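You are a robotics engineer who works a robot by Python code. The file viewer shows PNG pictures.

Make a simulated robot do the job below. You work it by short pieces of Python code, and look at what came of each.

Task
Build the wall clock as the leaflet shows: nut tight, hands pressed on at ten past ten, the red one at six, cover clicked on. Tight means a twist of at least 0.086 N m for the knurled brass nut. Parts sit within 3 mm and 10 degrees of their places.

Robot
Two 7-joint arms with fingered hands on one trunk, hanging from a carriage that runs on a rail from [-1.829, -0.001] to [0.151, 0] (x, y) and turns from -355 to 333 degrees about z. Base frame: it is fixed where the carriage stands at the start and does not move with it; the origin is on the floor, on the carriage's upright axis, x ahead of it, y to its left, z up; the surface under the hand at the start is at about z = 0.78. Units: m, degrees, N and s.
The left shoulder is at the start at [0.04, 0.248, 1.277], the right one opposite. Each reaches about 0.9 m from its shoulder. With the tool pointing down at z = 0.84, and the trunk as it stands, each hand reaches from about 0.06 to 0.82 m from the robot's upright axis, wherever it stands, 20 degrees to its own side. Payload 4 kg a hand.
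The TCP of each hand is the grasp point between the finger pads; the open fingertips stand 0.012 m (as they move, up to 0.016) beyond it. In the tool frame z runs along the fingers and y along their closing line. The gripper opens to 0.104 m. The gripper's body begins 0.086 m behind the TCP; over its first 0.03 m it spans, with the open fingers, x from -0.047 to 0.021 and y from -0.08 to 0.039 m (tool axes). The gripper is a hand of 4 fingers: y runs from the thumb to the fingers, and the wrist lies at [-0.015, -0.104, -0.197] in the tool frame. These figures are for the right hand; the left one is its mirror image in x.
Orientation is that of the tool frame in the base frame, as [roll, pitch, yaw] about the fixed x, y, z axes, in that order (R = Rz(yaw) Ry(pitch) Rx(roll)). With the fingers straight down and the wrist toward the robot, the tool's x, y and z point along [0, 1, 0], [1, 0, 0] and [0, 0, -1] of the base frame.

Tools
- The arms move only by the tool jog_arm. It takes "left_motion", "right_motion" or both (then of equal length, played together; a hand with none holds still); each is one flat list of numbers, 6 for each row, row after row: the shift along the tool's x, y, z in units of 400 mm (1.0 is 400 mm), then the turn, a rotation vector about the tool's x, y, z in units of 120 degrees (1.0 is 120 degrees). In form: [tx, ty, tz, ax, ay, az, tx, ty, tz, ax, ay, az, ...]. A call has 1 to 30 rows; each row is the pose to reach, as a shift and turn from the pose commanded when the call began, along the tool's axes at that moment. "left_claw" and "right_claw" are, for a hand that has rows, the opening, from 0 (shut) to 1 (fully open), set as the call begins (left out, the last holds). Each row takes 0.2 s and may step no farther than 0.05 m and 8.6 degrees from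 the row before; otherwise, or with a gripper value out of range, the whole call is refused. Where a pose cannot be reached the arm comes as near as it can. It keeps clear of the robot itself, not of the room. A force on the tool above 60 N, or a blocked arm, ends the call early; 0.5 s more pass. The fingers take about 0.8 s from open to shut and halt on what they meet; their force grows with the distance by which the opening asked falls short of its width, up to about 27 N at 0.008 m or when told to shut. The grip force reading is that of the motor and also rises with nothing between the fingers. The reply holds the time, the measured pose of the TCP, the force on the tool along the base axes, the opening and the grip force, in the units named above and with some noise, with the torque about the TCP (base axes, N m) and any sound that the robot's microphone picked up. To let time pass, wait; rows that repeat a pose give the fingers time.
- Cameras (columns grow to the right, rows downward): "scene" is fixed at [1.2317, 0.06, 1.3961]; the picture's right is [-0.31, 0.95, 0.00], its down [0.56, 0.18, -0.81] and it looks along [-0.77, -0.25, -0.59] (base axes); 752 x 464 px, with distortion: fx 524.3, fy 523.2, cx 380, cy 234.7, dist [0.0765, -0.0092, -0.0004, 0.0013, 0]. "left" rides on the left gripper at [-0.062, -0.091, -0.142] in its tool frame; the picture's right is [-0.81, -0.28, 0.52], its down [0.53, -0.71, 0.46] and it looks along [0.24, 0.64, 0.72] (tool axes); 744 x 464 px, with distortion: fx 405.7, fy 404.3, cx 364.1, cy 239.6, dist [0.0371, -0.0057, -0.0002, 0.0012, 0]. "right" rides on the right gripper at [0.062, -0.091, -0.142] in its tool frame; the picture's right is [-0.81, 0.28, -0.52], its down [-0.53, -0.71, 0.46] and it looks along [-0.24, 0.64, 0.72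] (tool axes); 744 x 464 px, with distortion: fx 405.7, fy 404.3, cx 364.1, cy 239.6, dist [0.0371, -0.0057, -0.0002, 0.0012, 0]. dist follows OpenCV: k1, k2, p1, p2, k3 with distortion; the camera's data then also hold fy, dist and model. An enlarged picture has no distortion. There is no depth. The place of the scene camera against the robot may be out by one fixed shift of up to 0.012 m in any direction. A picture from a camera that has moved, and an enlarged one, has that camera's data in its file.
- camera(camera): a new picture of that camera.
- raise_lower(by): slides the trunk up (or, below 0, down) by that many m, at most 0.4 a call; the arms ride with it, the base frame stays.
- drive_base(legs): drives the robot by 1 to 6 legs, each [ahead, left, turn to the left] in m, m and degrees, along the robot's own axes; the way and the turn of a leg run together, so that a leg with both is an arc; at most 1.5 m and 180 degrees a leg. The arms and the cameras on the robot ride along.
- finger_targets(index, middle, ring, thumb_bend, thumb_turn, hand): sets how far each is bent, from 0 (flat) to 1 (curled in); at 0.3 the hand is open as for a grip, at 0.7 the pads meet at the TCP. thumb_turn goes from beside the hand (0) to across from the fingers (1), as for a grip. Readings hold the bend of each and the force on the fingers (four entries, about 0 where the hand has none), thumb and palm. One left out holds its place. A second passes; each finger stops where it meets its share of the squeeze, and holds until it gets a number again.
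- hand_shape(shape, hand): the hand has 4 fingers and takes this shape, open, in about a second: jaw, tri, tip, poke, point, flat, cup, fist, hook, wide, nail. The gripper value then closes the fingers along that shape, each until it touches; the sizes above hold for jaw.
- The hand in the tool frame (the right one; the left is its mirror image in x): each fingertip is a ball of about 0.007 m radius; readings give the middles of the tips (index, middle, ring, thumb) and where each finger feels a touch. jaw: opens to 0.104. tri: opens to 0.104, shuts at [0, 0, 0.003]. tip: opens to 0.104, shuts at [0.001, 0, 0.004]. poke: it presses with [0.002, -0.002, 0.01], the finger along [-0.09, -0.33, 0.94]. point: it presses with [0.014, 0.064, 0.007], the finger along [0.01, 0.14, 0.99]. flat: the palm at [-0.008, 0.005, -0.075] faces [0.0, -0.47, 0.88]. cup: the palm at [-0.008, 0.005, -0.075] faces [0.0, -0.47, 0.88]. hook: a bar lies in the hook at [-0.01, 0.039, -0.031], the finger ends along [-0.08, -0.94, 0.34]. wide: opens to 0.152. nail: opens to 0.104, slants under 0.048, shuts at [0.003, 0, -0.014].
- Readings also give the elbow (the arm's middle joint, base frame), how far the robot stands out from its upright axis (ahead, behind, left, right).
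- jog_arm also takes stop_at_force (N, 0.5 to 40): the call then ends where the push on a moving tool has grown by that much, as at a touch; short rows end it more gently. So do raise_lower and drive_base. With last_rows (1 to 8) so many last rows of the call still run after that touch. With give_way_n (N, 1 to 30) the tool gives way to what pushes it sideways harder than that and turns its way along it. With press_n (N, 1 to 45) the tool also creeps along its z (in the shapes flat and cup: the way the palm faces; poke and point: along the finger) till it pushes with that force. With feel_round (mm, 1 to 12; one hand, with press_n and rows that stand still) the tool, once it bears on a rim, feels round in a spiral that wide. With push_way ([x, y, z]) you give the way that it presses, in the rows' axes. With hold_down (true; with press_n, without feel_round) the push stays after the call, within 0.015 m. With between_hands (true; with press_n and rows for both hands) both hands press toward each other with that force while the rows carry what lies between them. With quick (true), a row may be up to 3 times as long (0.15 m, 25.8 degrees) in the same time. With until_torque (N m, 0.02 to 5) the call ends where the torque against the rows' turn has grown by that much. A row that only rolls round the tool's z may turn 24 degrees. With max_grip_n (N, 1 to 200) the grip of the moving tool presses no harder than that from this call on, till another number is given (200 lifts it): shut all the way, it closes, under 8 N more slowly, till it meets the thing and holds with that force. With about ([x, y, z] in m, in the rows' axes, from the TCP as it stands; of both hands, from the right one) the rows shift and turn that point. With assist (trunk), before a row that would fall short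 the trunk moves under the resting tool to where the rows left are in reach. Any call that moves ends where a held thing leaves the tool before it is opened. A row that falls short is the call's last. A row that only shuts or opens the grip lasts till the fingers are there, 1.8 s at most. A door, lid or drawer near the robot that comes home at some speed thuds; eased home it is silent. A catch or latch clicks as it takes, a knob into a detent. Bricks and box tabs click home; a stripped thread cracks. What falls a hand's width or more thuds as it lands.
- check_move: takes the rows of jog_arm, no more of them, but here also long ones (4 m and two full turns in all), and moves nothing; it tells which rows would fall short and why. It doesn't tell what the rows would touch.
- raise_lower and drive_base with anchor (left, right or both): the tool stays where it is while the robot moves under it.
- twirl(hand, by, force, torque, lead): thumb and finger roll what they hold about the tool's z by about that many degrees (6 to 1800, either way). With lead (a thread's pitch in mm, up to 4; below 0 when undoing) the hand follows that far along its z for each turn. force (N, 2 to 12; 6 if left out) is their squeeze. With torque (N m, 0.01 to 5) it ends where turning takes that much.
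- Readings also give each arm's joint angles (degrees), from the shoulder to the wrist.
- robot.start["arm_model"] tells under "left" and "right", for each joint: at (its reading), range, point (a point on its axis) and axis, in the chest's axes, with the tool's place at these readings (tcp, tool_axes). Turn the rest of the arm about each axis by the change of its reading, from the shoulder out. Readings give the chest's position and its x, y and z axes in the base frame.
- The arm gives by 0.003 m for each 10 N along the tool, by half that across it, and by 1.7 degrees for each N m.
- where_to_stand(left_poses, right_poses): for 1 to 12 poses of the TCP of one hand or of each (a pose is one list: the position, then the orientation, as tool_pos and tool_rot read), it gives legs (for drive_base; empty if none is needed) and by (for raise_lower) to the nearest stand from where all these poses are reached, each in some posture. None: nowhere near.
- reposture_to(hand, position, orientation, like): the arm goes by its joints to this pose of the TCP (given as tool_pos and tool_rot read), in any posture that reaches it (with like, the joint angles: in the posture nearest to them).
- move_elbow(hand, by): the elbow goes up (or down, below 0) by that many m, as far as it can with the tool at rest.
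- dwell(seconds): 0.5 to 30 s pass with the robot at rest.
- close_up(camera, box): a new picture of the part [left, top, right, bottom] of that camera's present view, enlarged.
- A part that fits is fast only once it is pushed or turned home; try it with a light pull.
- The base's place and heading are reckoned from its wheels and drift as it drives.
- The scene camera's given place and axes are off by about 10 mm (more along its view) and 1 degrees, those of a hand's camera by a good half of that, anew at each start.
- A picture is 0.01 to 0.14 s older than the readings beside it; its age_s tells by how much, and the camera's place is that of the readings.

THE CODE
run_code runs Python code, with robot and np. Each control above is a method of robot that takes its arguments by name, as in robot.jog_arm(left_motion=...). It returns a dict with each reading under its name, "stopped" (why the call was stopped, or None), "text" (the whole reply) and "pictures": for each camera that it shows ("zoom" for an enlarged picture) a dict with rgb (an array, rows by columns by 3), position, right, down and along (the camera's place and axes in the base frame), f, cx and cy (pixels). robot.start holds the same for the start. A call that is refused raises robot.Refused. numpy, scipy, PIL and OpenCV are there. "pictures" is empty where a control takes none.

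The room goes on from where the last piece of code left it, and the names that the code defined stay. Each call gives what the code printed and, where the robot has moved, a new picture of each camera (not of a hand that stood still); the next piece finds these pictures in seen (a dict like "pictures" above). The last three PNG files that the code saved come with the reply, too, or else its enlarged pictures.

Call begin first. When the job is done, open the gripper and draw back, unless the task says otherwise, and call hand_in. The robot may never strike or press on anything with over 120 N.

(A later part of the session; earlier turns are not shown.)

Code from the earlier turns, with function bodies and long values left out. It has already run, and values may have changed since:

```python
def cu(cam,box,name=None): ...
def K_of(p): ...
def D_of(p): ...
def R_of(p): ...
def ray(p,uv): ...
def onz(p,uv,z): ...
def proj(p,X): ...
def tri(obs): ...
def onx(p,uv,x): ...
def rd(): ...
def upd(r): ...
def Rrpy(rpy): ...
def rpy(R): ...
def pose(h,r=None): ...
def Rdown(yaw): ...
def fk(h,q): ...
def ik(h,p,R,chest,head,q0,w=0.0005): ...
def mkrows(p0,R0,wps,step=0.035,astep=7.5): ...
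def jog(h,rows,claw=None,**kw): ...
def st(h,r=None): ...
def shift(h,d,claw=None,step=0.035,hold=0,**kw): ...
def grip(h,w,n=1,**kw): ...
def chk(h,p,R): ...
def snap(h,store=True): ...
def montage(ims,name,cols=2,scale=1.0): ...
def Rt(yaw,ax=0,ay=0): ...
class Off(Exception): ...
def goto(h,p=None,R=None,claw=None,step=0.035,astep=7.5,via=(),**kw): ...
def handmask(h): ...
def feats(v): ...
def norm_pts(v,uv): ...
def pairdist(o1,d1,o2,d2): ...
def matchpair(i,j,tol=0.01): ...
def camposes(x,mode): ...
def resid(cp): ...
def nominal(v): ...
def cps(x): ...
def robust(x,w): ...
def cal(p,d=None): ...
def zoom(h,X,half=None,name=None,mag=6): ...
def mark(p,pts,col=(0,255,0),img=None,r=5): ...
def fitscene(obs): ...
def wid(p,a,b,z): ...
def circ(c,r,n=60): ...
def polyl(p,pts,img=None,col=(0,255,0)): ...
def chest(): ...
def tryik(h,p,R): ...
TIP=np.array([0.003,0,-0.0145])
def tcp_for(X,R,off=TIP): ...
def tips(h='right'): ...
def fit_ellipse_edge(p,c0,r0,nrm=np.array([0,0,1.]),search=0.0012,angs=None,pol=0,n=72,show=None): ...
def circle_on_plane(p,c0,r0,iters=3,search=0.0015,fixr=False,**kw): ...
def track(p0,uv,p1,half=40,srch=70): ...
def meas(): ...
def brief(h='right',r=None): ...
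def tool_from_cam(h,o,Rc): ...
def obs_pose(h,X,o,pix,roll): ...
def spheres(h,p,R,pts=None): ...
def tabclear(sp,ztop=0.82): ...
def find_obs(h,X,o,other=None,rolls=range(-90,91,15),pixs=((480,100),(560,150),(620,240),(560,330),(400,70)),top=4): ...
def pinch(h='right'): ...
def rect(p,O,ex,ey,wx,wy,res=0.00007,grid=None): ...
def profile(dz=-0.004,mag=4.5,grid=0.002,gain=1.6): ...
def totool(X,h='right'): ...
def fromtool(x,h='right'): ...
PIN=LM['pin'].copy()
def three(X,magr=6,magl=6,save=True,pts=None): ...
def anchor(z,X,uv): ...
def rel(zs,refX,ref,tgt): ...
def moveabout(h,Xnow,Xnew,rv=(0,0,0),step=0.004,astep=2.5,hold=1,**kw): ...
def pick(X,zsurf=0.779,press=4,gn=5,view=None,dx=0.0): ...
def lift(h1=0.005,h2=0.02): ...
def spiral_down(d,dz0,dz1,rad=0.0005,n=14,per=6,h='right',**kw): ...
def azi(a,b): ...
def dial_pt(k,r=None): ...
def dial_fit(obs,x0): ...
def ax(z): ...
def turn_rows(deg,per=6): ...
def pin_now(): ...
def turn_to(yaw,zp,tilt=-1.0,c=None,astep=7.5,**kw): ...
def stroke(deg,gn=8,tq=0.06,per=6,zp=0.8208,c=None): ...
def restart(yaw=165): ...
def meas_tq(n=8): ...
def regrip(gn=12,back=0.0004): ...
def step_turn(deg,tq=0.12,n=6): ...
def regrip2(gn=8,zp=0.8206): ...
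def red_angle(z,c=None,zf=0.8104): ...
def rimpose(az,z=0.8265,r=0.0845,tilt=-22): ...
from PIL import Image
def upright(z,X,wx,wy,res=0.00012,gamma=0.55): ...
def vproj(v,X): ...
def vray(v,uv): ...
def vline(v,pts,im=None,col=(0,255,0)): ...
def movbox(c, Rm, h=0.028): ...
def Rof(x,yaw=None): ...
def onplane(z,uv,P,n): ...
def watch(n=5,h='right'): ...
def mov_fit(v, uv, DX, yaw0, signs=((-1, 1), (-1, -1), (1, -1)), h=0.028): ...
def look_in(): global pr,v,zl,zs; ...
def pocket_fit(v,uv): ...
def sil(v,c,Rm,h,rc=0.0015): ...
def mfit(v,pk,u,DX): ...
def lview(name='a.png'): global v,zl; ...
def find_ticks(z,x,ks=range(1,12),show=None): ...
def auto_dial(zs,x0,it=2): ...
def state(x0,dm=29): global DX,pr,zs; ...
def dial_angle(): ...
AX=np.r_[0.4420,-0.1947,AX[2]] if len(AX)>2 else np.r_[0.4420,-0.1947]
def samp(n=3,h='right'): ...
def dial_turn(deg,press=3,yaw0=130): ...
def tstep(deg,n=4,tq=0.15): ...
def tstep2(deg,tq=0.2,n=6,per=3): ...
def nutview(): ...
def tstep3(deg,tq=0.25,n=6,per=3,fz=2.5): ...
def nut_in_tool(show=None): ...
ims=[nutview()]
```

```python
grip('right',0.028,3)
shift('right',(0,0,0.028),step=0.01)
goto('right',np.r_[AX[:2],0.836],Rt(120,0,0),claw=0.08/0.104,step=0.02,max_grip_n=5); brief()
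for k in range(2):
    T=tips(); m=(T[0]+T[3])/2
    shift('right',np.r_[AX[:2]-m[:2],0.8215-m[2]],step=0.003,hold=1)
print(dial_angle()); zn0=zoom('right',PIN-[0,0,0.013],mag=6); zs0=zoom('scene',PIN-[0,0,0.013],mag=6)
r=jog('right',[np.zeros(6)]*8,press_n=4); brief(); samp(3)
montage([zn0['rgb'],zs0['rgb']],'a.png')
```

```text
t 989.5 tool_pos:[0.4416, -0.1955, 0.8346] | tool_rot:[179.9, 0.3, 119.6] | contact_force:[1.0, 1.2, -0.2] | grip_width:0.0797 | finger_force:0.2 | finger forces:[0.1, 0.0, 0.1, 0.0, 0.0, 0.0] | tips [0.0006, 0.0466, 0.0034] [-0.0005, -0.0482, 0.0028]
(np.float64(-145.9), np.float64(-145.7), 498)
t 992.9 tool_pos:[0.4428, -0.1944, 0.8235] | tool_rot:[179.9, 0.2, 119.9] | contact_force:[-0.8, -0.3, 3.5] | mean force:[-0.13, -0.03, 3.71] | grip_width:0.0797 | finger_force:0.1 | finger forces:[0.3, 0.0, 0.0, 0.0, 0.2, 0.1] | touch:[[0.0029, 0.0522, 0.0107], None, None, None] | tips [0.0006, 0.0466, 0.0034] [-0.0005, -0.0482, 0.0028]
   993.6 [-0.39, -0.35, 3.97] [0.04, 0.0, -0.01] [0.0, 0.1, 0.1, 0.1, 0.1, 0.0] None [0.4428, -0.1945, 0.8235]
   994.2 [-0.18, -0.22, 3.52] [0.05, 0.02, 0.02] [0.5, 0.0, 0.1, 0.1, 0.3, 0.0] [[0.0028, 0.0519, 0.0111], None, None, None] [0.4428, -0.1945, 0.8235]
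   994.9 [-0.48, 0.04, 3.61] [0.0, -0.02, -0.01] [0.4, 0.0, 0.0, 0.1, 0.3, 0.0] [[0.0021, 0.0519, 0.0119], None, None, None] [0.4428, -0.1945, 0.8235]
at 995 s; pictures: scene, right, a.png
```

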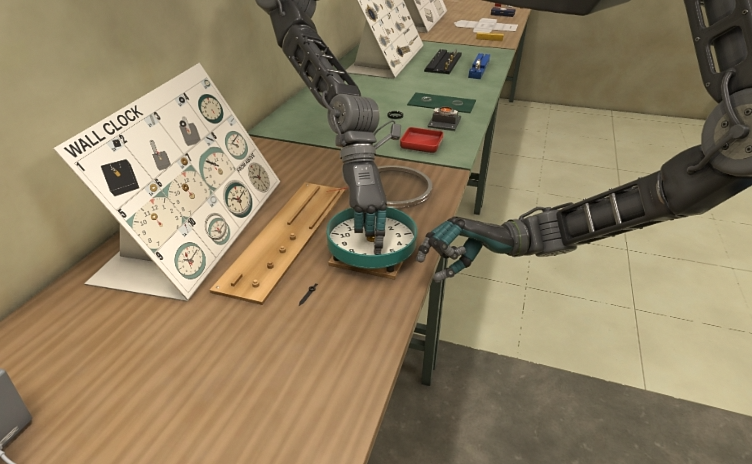

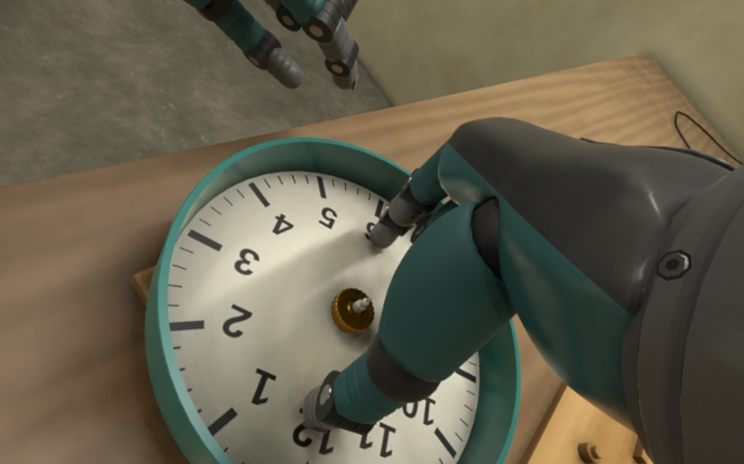

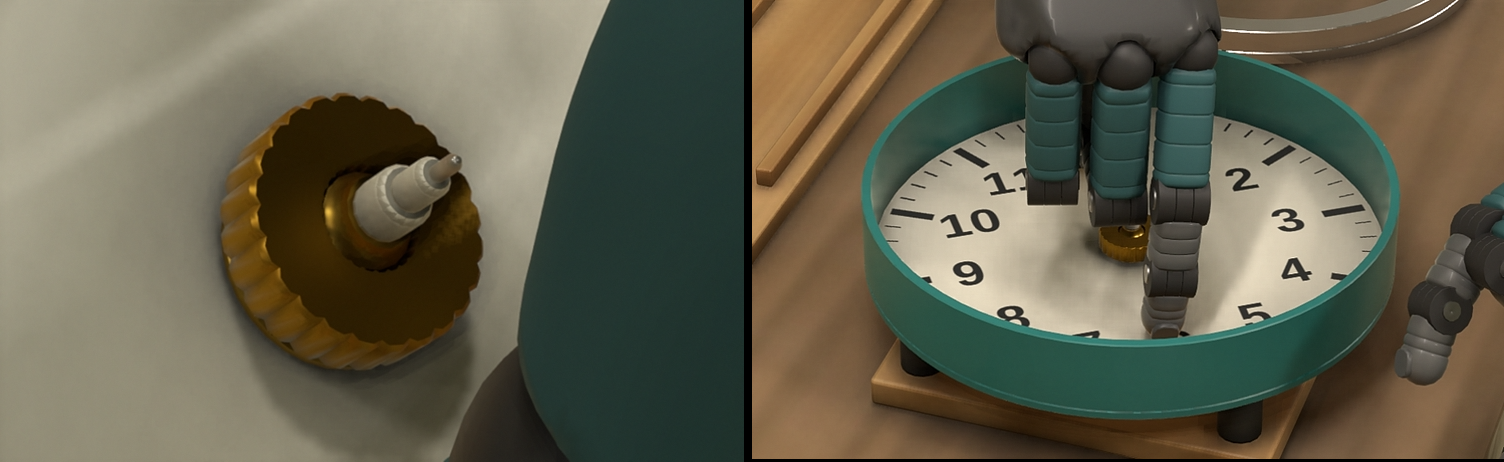

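```python
print(dial_angle())
ab=totool(np.r_[AX[:2],0.811]); ab[:2]*=0.6
r=jog('right',turn_rows(-12,1),about=[float(t) for t in ab],press_n=5); brief(); print(r['right_ft_torque'])
print(dial_angle())
r=shift('right',(0,0,0.012),step=0.004); brief()
```

```text
(np.float64(-147.1), np.float64(-145.9), 429)
t 1002.3 tool_pos:[0.4431, -0.1946, 0.8234] | tool_rot:[179.9, 0.1, 131.6] | contact_force:[0.2, 0.5, 4.4] | grip_width:0.0797 | finger_force:0.1 | finger forces:[0.1, 0.0, 0.1, 0.0, 0.1, 0.0] | tips [0.0006, 0.0466, 0.0034] [-0.0005, -0.0482, 0.0028]
[0.02, -0.01, 0.05]
(np.float64(-144.4), np.float64(-147.1), 536)
t 1004.0 tool_pos:[0.4433, -0.194, 0.8319] | tool_rot:[179.9, 0.1, 131.6] | contact_force:[0.3, -0.1, -0.4] | grip_width:0.0798 | finger_force:0.1 | finger forces:[0.0, 0.1, 0.1, 0.0, 0.1, 0.0] | tips [0.0006, 0.0466, 0.0034] [-0.0005, -0.0482, 0.0028]
at 1004 s; pictures: scene, right, 1399_zoom.png, 1401_zoom.png
```

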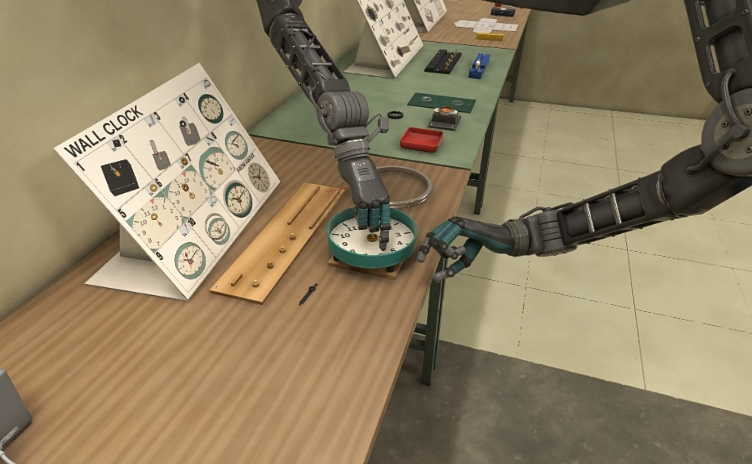

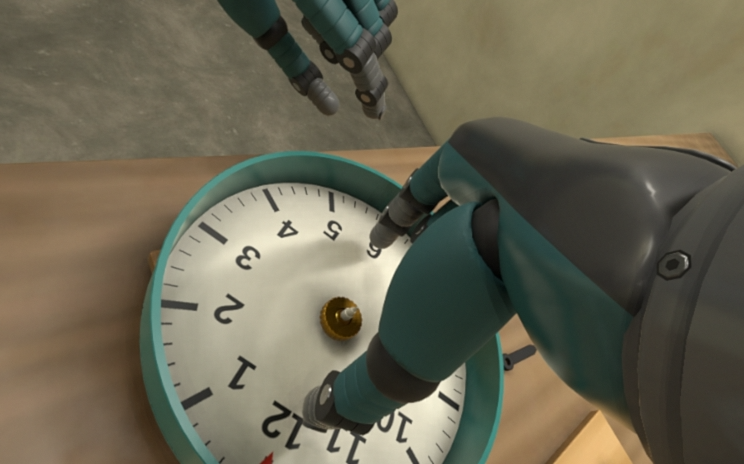

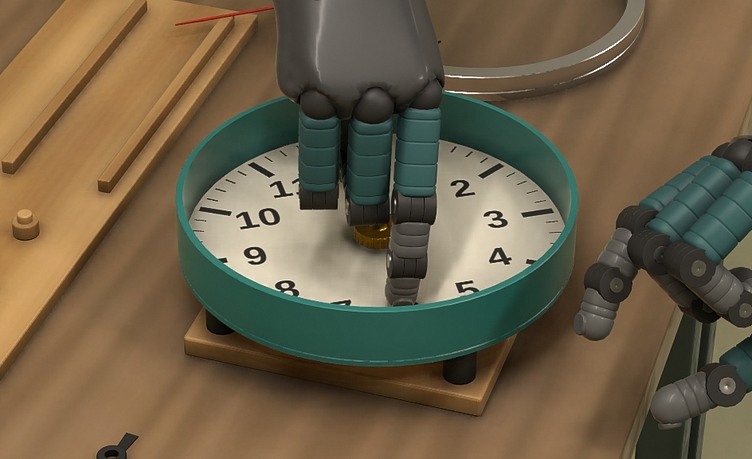

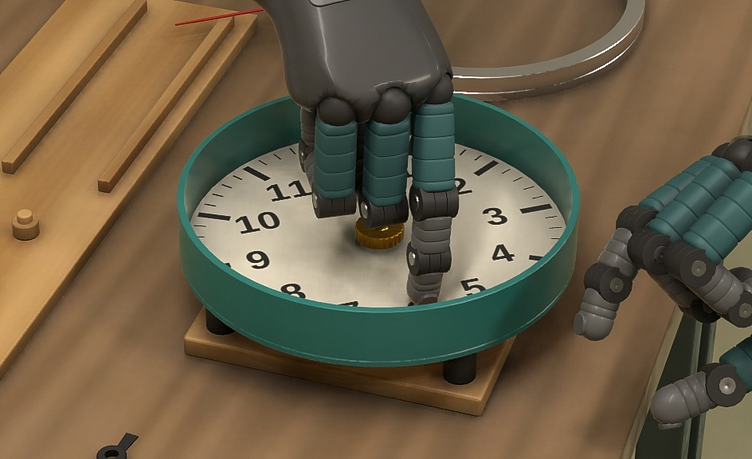

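```python
shift('right',(0,0,0.01),step=0.005); grip('right',0.028,3)
def centre(zp=0.8203):
    for k in range(3):
        d=np.r_[AX[:2],zp]-pinch()
        if k and np.linalg.norm(d)<0.0008: break
        shift('right',d,step=0.002,hold=1)
    print('pinch',pinch(),dial_angle())
turn_to(125,0.826); centre()
r=grip('right',0,5,max_grip_n=14); brief(); samp(1)
ims=[nutview()]
for k,dg in enumerate((-10,-20,-30)):
    tz,r=tstep3(dg,tq=0.25,per=3,fz=3,n=4); ims.append(nutview())
    if r['stopped']: break
montage(ims,'a.png')
```

```text
pinch [ 0.4428 -0.1949  0.8212] (np.float64(-144.7), np.float64(-144.4), 475)
t 1012.3 tool_pos:[0.4457, -0.1976, 0.8078] | tool_rot:[179.1, -0.2, 125.2] | contact_force:[0.1, -0.8, 4.0] | mean force:[-0.17, -0.42, 1.09] | grip_width:0.0144 | finger_force:13.6 | finger forces:[12.3, 0.0, 0.0, 0.1, 13.7, 0.1] | touch:[[0.0042, 0.0081, -0.0093], None, None, [0.0037, -0.0111, -0.0091]] | tips [0.0038, 0.0142, -0.0136] [0.0031, -0.0163, -0.0157]
   1012.8 [-0.89, -0.93, 3.09] [0.07, 0.01, -0.01] [12.5, 0.1, 0.0, 0.0, 13.7, 0.0] [[0.0045, 0.0094, -0.0082], None, None, [0.0045, -0.0101, -0.0099]] [0.4457, -0.1976, 0.8078]
nut 415 yaw 135.1 T [-0.12 -0.11 -0.08 -0.1  -0.09] early -0.102 mean -0.093 F [ 2.3 -0.8  2.5] w 0.0144 13.5 12.1 dial -142.5
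nut 395 yaw 155.2 T [-0.15 -0.11 -0.09 -0.1  -0.13] early -0.116 mean -0.106 F [ 2.5 -0.1  4.6] w 0.014 15.7 14.1 dial -136.5
nut 365 yaw -175.0 T [-0.08 -0.08 -0.13 -0.08 -0.1 ] early -0.096 mean -0.097 F [3.8 1.3 4.4] w 0.0139 16.1 13.4 dial -131.2
at 1024 s; pictures: scene, right, a.png
```

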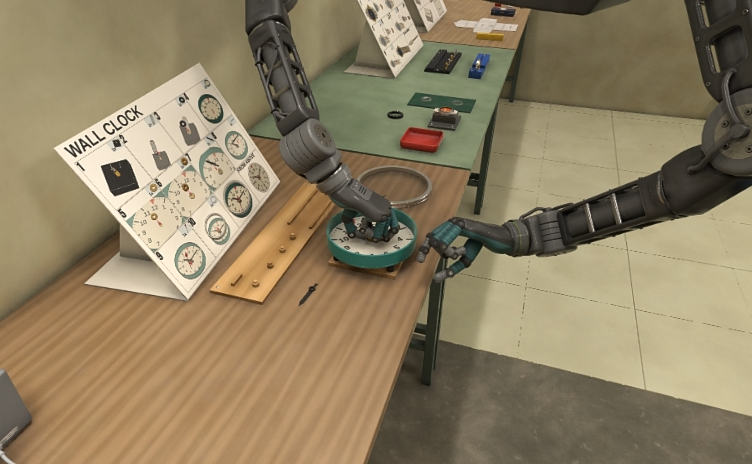

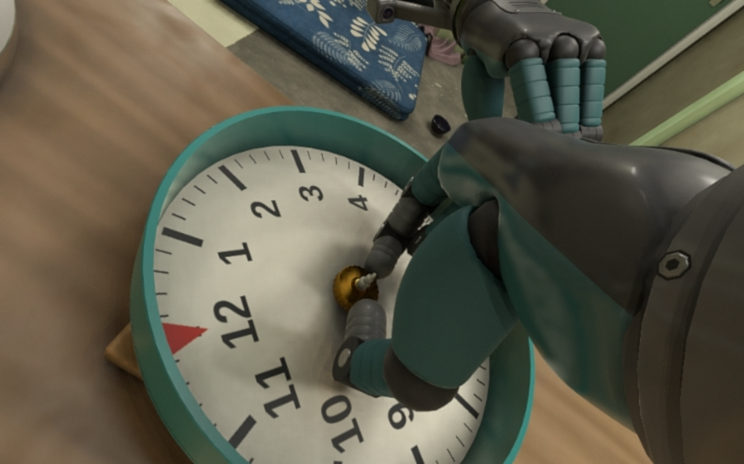

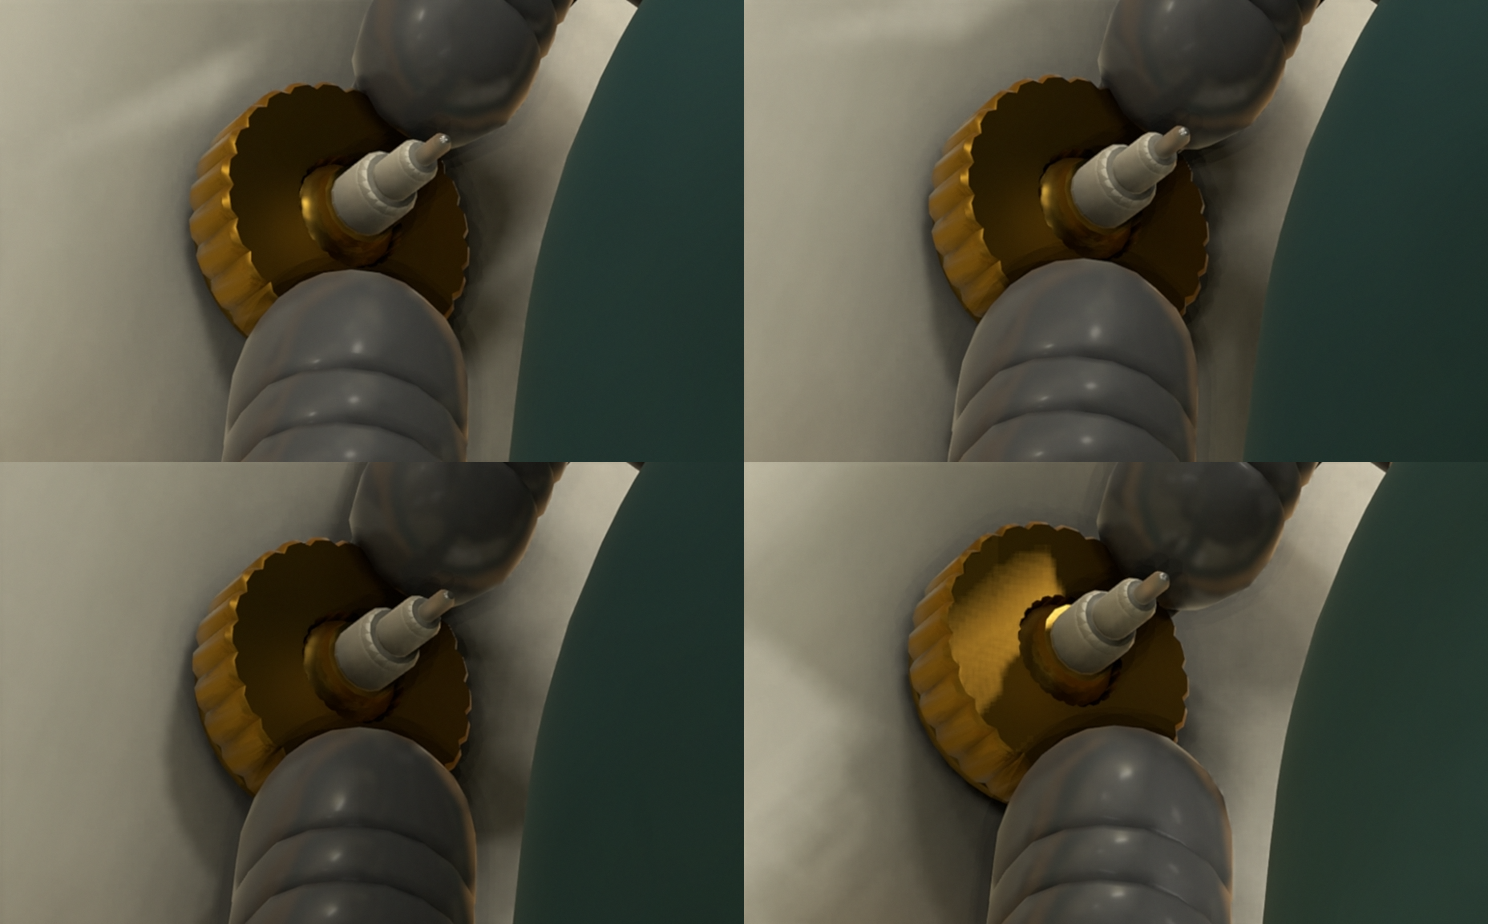

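```python
def stroke(y0,steps,gn=14,n=3,per=3,fz=3):
    restart(y0); centre()
    r=grip('right',0,5,max_grip_n=gn); upd(robot.dwell(seconds=0.5)); print('w',rd()['right_grip_width'],rd()['right_finger forces'])
    for dg in steps:
        tz,r=tstep3(dg,tq=0.25,per=per,fz=fz,n=n)
        if r['stopped']: break
    return tz
stroke(125,(-20,-20)); stroke(125,(-25,-25))
Image.fromarray(nutview()).save('a.png')
```

```text
pinch [ 0.4423 -0.1952  0.8206] (np.float64(-130.5), np.float64(-129.4), 414)
w 0.0152 [12.6, 0.0, 0.1, 0.1, 13.3, 0.1]
nut 345 yaw 145.0 T [-0.11 -0.08 -0.04 -0.11] early -0.073 mean -0.072 F [ 0.4 -1.9  3.4] w 0.0144 12.1 14.8 dial -125.7
nut 325 yaw 165.0 T [-0.07 -0.11 -0.1  -0.03] early -0.095 mean -0.083 F [-0.7 -0.7  3.6] w 0.0145 15.5 16.5 dial -121.3
pinch [ 0.4415 -0.1946  0.8197] (np.float64(-120.8), np.float64(-120.4), 445)
w 0.0111 [17.5, 0.0, 0.0, 0.0, 14.9, 0.0]
nut 300 yaw 150.3 T [-0.06 -0.04  0.02 -0.06] early -0.030 mean -0.031 F [-2.1 -0.5  5.7] w 0.0111 22.1 14.4 dial -116.8
nut 275 yaw 175.4 T [-0.07 -0.08 -0.03 -0.04] early -0.056 mean -0.046 F [ 0.1 -1.7  2.9] w 0.0127 10.5 6.8 dial -112.9
at 1054 s; pictures: scene, right, a.png
```

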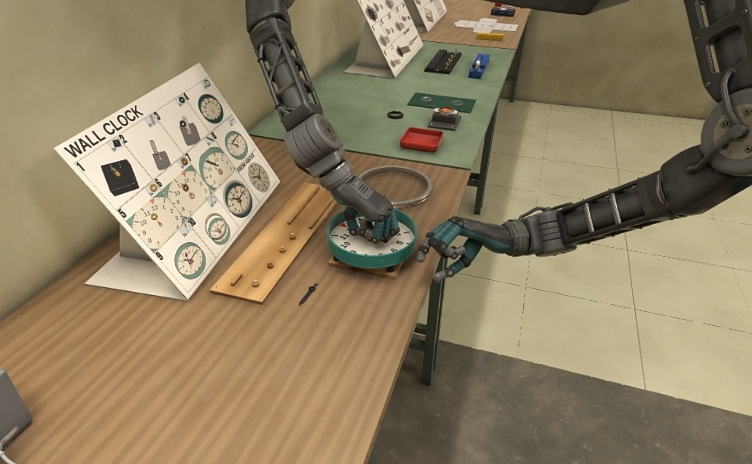

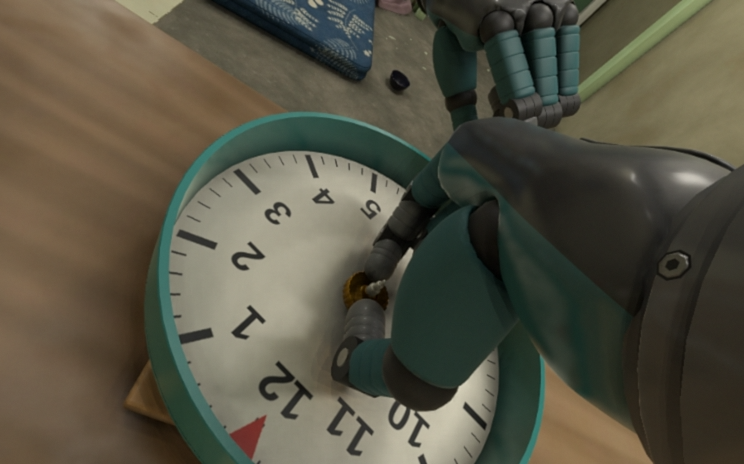

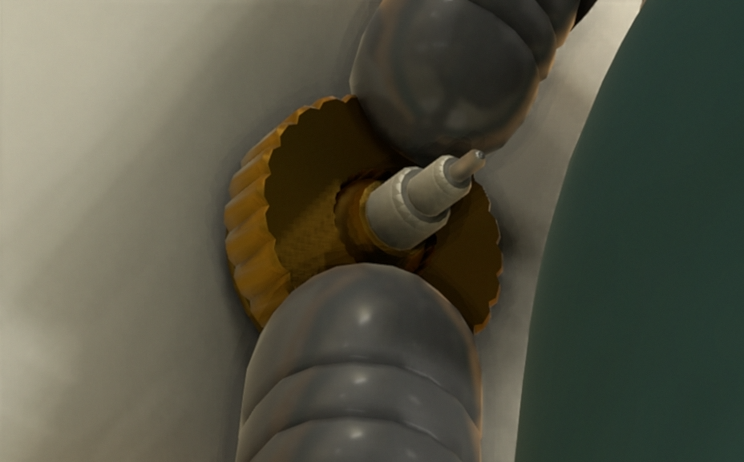

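```python
print(dial_angle())
tz,r=tstep3(-12,per=0.4,fz=3,n=3)
tz,r=tstep3(12,per=6,fz=3,n=3)
Image.fromarray(nutview()).save('a.png')
```

```text
(np.float64(-112.9), np.float64(-112.8), 335)
nut 263 yaw -172.8 T [-0.01 -0.04 -0.05 -0.02] early -0.033 mean -0.036 F [-0.9  0.   3.1] w 0.0128 11.2 6.7 dial -104.5
nut 275 yaw 175.4 T [0.02 0.04 0.08 0.04] early 0.046 mean 0.052 F [-0.3 -0.3  3.4] w 0.012 13.0 7.1 dial -108.4
at 1064 s; pictures: scene, a.png
```

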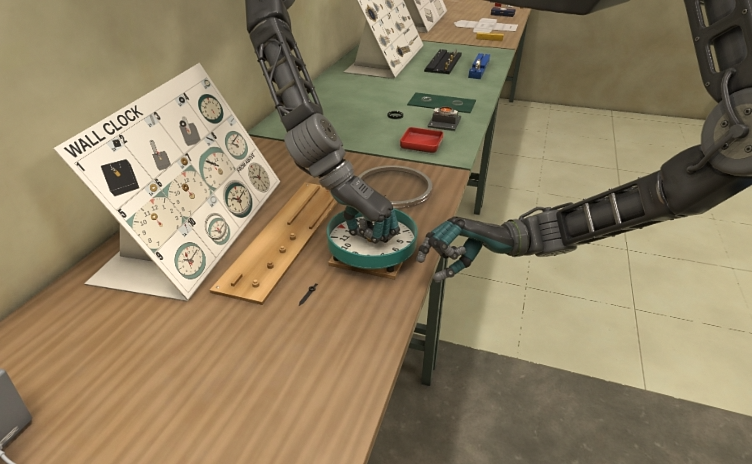

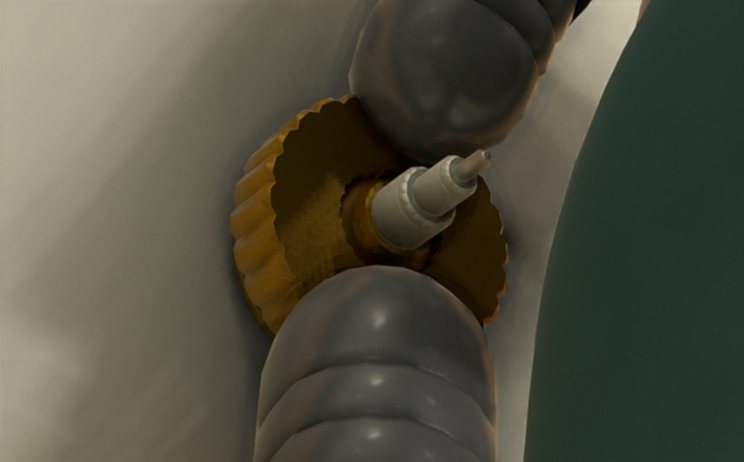

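```python
for c in range(2):
    tz,r=tstep3(-12,per=0.4,fz=3,n=1)
    tz,r=tstep3(-12,per=0.4,fz=3,n=1)
    tz,r=tstep3(24,per=8,fz=3,n=2)
Image.fromarray(nutview()).save('a.png')
```

```text
nut 263 yaw -173.0 T [-0.05 -0.02] early -0.032 mean -0.017 F [0.8 1.1 3.2] w 0.0118 12.1 5.3 dial -105.3
nut 251 yaw -160.7 T [-0.04 -0.02] early -0.026 mean -0.015 F [ 0.1 -1.7  2.9] w 0.012 11.9 8.3 dial -97.8
nut 275 yaw 175.3 T [0.04 0.02 0.04] early 0.031 mean 0.027 F [-0.1 -0.7  0.7] w 0.012 12.6 6.7 dial -101.2
nut 263 yaw -172.8 T [-0.04 -0.03] early -0.034 mean -0.030 F [-0.2  0.   4. ] w 0.0122 13.4 7.2 dial -99.8
nut 251 yaw -160.9 T [-0.06 -0.07] early -0.066 mean -0.069 F [0.1 0.3 2.9] w 0.0121 12.4 7.3 dial -92.6
nut 275 yaw 175.5 T [0.05 0.06 0.03] early 0.046 mean 0.045 F [-0.3 -0.1  3.2] w 0.0123 13.6 7.6 dial -94.9
at 1095 s; pictures: scene, a.png
```

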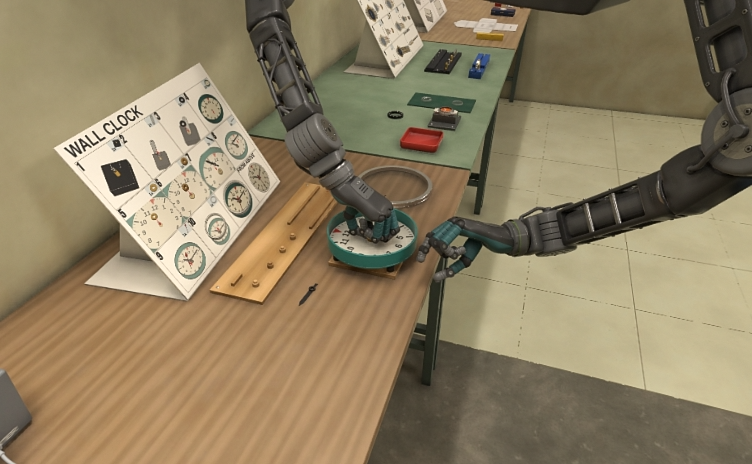

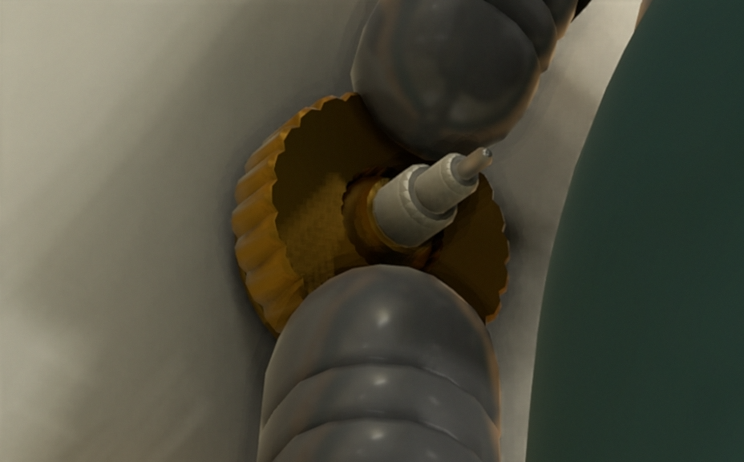

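```python
for k in range(4): tz,r=tstep3(-12,per=0.4,fz=3,n=1)
tz,r=tstep3(48,per=8,fz=3,n=2)
Image.fromarray(nutview()).save('a.png')
```

```text
nut 263 yaw -172.9 T [-0.03 -0.04] early -0.034 mean -0.039 F [-0.3  0.1  3.4] w 0.0126 12.8 6.2 dial -92.4
nut 251 yaw -161.0 T [-0.07 -0.03] early -0.049 mean -0.026 F [ 2.1 -0.7  2.7] w 0.0126 12.1 6.5 dial -84.5
nut 239 yaw -148.9 T [-0.03 -0.02] early -0.021 mean -0.016 F [2.5 0.  3. ] w 0.0126 12.0 7.0 dial -77.6
nut 227 yaw -137.0 T [-0.03 -0.03] early -0.029 mean -0.029 F [-0.2  0.2  3.4] w 0.0126 12.1 6.2 dial -71.1
nut 275 yaw 175.3 T [0.05 0.05 0.02] early 0.038 mean 0.034 F [-1.1 -0.6  3.1] w 0.0126 12.2 7.5 dial -75.3
at 1124 s; pictures: scene, a.png
```

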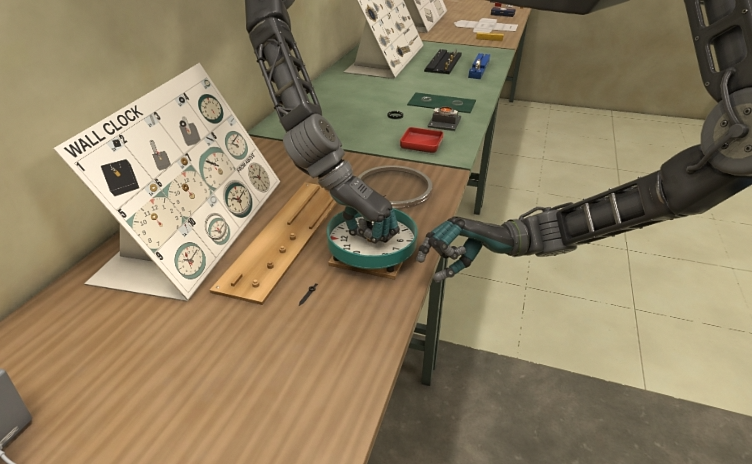

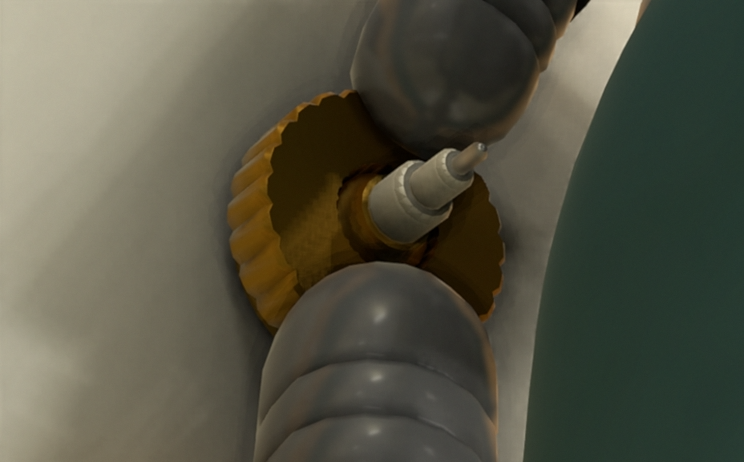

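```python
tz,r=tstep3(64,per=8,fz=3,n=6)
Image.fromarray(nutview()).save('a.png')
```

```text
nut 339 yaw 111.5 T [0.12 0.13 0.09 0.06 0.06 0.07 0.04] early 0.113 mean 0.074 F [-1.   1.   2.6] w 0.0118 13.0 6.7 dial -81.4
at 1129 s; pictures: scene, right, a.png
```

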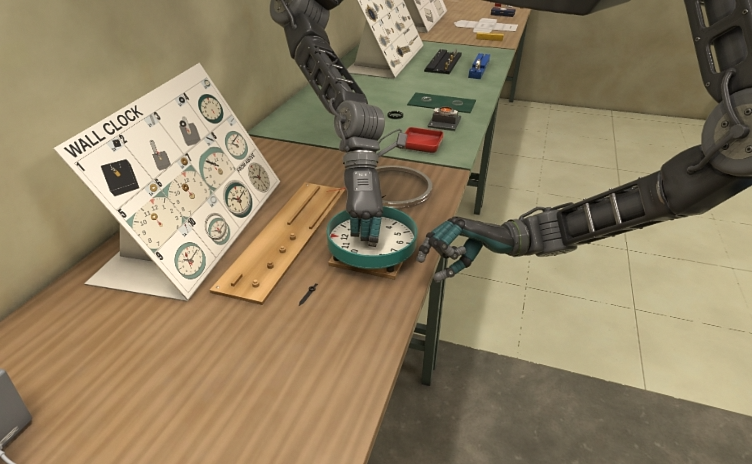

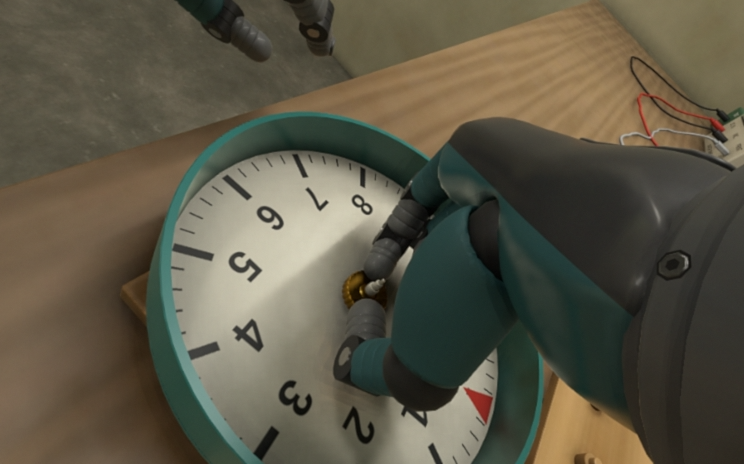

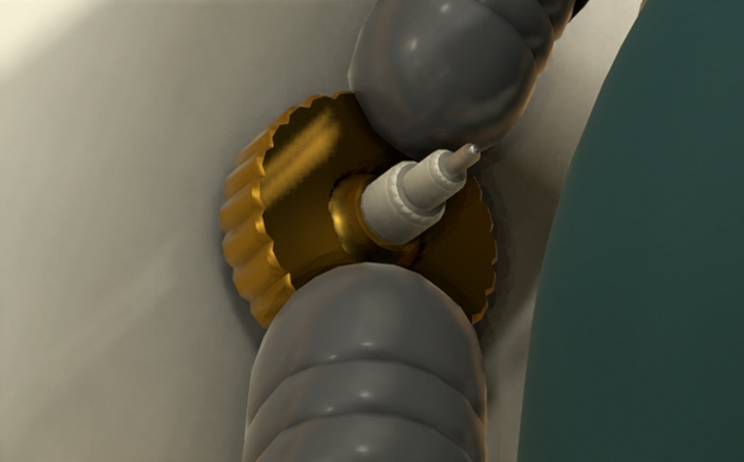

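```python
p,R=pose('right'); tryik('right',p,Rt(50,-1,0))
tz,r=tstep3(56,per=8,fz=3,n=6)
Image.fromarray(nutview()).save('a.png')
```

```text
right [ 11.  22. -69. 105. -20. -82.  83.] 0.0 0.0 elbow [ 0.0732 -0.3536  1.0445] wrist [ 0.3507 -0.1395  1.0034]
nut 395 yaw 55.0 T [0.12 0.14 0.11 0.1  0.1  0.12 0.13] early 0.122 mean 0.113 F [-0.9  0.6  3.4] w 0.0121 22.1 15.3 dial -86.9
at 1134 s; pictures: scene, right, a.png
```

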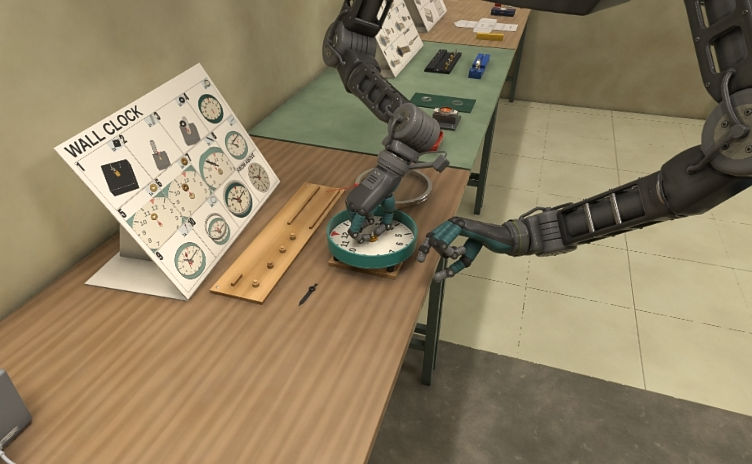

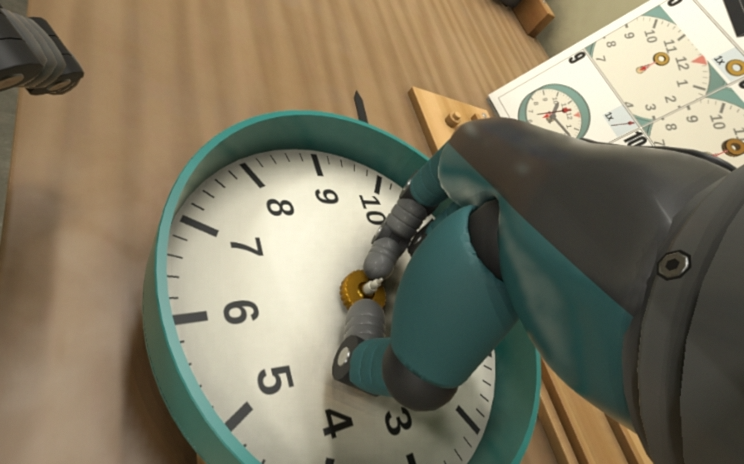

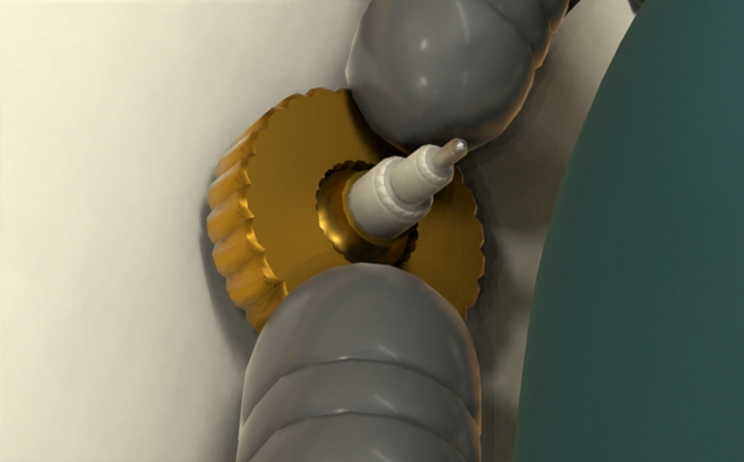

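```python
p,R=pose('right'); tryik('right',p,Rt(22,-1,0))
tz,r=tstep3(32,per=8,fz=3,n=8)
print(r['text'][-400:])
Image.fromarray(nutview()).save('a.png')
```

```text
right [  7.  11. -63.  98. -26. -98.  98.] 0.0 0.0 elbow [ 0.0867 -0.2932  1.0282] wrist [ 0.3843 -0.1054  1.0031]
nut 427 yaw 23.4 T [0.25 0.18 0.19 0.18 0.15 0.16 0.12 0.18 0.16] early 0.205 mean 0.161 F [0.8 2.  2.8] w 0.0117 27.9 16.3 dial -93.3
.4, -64.9, 98.3, -25.1, -97.6, 99.2]
right_elbow: [0.0895, -0.3037, 1.0287]
right joints allow a turn about the tool's z of: [50.0, -130.0]
trunk travel left (down, up): [-0.47, 0.293]
robot x, y, heading: [0.1522, 0.0014, -29.5]
stands out: [0.401, 0.094, 0.537, 0.358]
chest position: [0.1476, -0.0001, 1.3482]
chest axes: [[0.8691, -0.4946, 0.0], [0.4946, 0.8691, 0.0003], [-0.0002, -0.0002, 1.0]]
at 1139 s; pictures: scene, right, a.png
```

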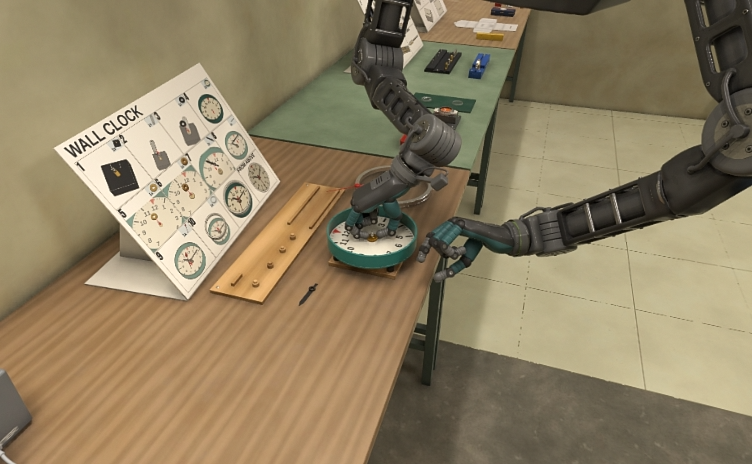

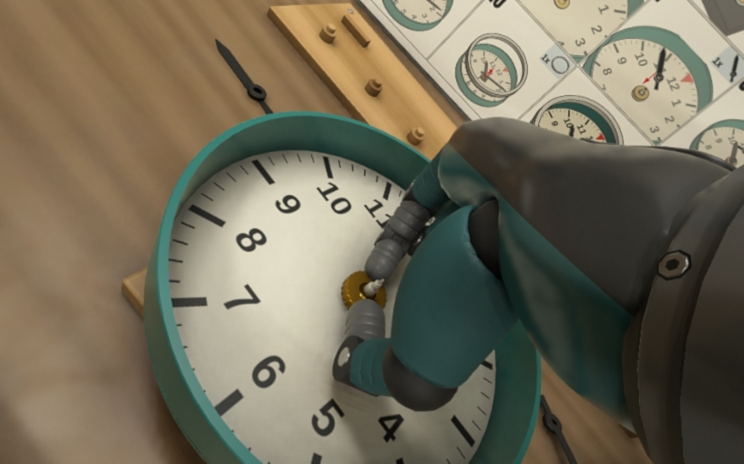

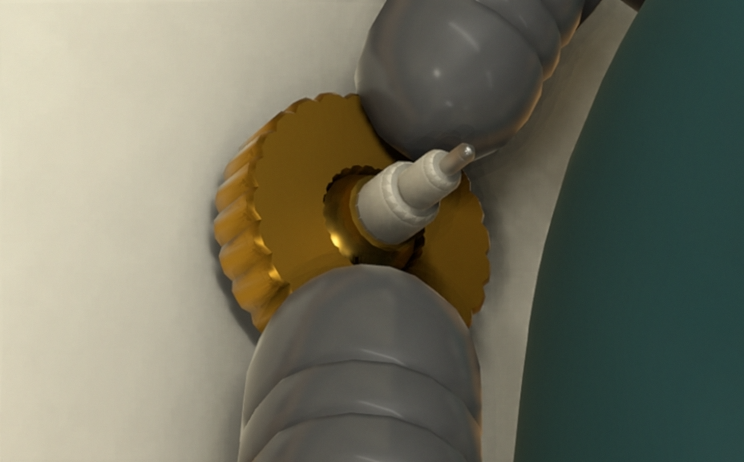

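```python
print(r['text'])
r=grip('right',0.028,3); brief()
r=shift('right',(0,0,0.03),step=0.008); brief()
turn_to(110,0.875); brief()
print(dial_angle())
state(np.r_[PIN[:2],0.8104,0,0,np.radians(-93)],2); lview()
```

```text
t: 1135.4
left_tool_pos: [0.5058, -0.066, 0.8278]
left_tool_rot: [126.7, -26.5, 30.4]
left_contact_force: [0.2, -0.3, -0.7]
left_ft_torque: [0.0, 0.0, 0.03]
left_grip_width: 0.0291
left_finger_force: 0.1
left_shape: tip
left_bend: [0.58, 0.93, 0.95, 0.6, 1.0]
left_finger forces: [0.0, 0.0, 0.0, 0.0, 0.0, 0.0]
left_fingertips: [[-0.0001, 0.0219, 0.0041], [0.0091, -0.0043, -0.0468], [0.0245, -0.0071, -0.0557], [-0.0006, -0.0239, 0.0042]]
left_joint angles: [34.9, 44.4, -118.7, 96.6, -88.1, -74.2, 110.8]
left_elbow: [0.5239, 0.3126, 1.1319]
right_tool_pos: [0.4381, -0.1964, 0.808]
right_tool_rot: [178.8, -0.2, 23.5]
right_contact_force: [0.8, 2.7, 3.2]
right_ft_torque: [-0.05, -0.01, 0.26]
right_grip_width: 0.0121
right_finger_force: 14.6
right_shape: nail
right_bend: [0.74, 1.0, 1.0, 0.5, 1.0]
right_finger forces: [20.4, 0.0, 0.0, 0.0, 17.3, 0.1]
right_fingertips: [[0.0048, 0.0125, -0.0152], [-0.0083, -0.002, -0.0572], [-0.025, -0.0036, -0.0653], [0.0003, -0.015, -0.0146]]
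right_touch: [[0.0012, 0.0087, -0.0078], -, -, [0.0017, -0.0102, -0.0083]]
right_joint angles: [8.1, 12.4, -64.9, 98.3, -25.1, -97.6, 99.2]
right_elbow: [0.0895, -0.3037, 1.0287]
right joints allow a turn about the tool's z of: [50.0, -130.0]
trunk travel left (down, up): [-0.47, 0.293]
robot x, y, heading: [0.1522, 0.0014, -29.5]
stands out: [0.401, 0.094, 0.537, 0.358]
chest position: [0.1476, -0.0001, 1.3482]
chest axes: [[0.8691, -0.4946, 0.0], [0.4946, 0.8691, 0.0003], [-0.0002, -0.0002, 1.0]]
t 1140.8 tool_pos:[0.4373, -0.1977, 0.807] | tool_rot:[178.8, -0.1, 23.3] | contact_force:[-0.2, -0.1, -0.1] | mean force:[-0.02, 0.63, 1.34] | grip_width:0.0286 | finger_force:0.1 | finger forces:[0.1, 0.1, 0.0, 0.0, 0.0, 0.0] | tips [0.0019, 0.0221, -0.0141] [0.002, -0.0217, -0.0152]
t 1142.0 tool_pos:[0.437, -0.1984, 0.8362] | tool_rot:[178.8, -0.1, 23.3] | contact_force:[0.7, 0.6, 0.4] | grip_width:0.0281 | finger_force:0.0 | finger forces:[0.0, 0.0, 0.1, 0.0, 0.0, 0.0] | tips [0.0019, 0.0221, -0.0141] [0.002, -0.0217, -0.0152]
t 1144.9 tool_pos:[0.4438, -0.1969, 0.8621] | tool_rot:[178.8, 0.1, 109.8] | contact_force:[0.2, -0.2, 0.5] | grip_width:0.0281 | finger_force:0.0 | finger forces:[0.1, 0.0, 0.0, 0.0, 0.1, 0.0] | tips [0.0019, 0.0221, -0.0141] [0.002, -0.0217, -0.0152]
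(np.float64(-93.5), np.float64(-93.6), 577)
dial c [ 0.4428 -0.1947  0.8112] tilt xy [-0.5339 -0.7454] 12 at -92.79253563742665 rms 0.7033642151415469
dial c [ 0.4427 -0.1948  0.8112] tilt xy [-0.5059 -0.7524] 12 at -92.82158252001081 rms 0.7176845862707318
[[4, 5, 6, 7, 8, 9], [1, 4, 5, 11]]
dial c [ 0.4428 -0.1948  0.8112] tilt xy [-0.5181 -0.7238] 12 at -92.80130820072799 rms 0.7083028722977662
[ 28.9 -28.1  -8.5]
[-27.  -27.4  -9.2]
[-26.3  28.6  -9.7]
[29.7 27.9 -9. ]
at 1145 s; pictures: scene, right, b.png, a.png
```

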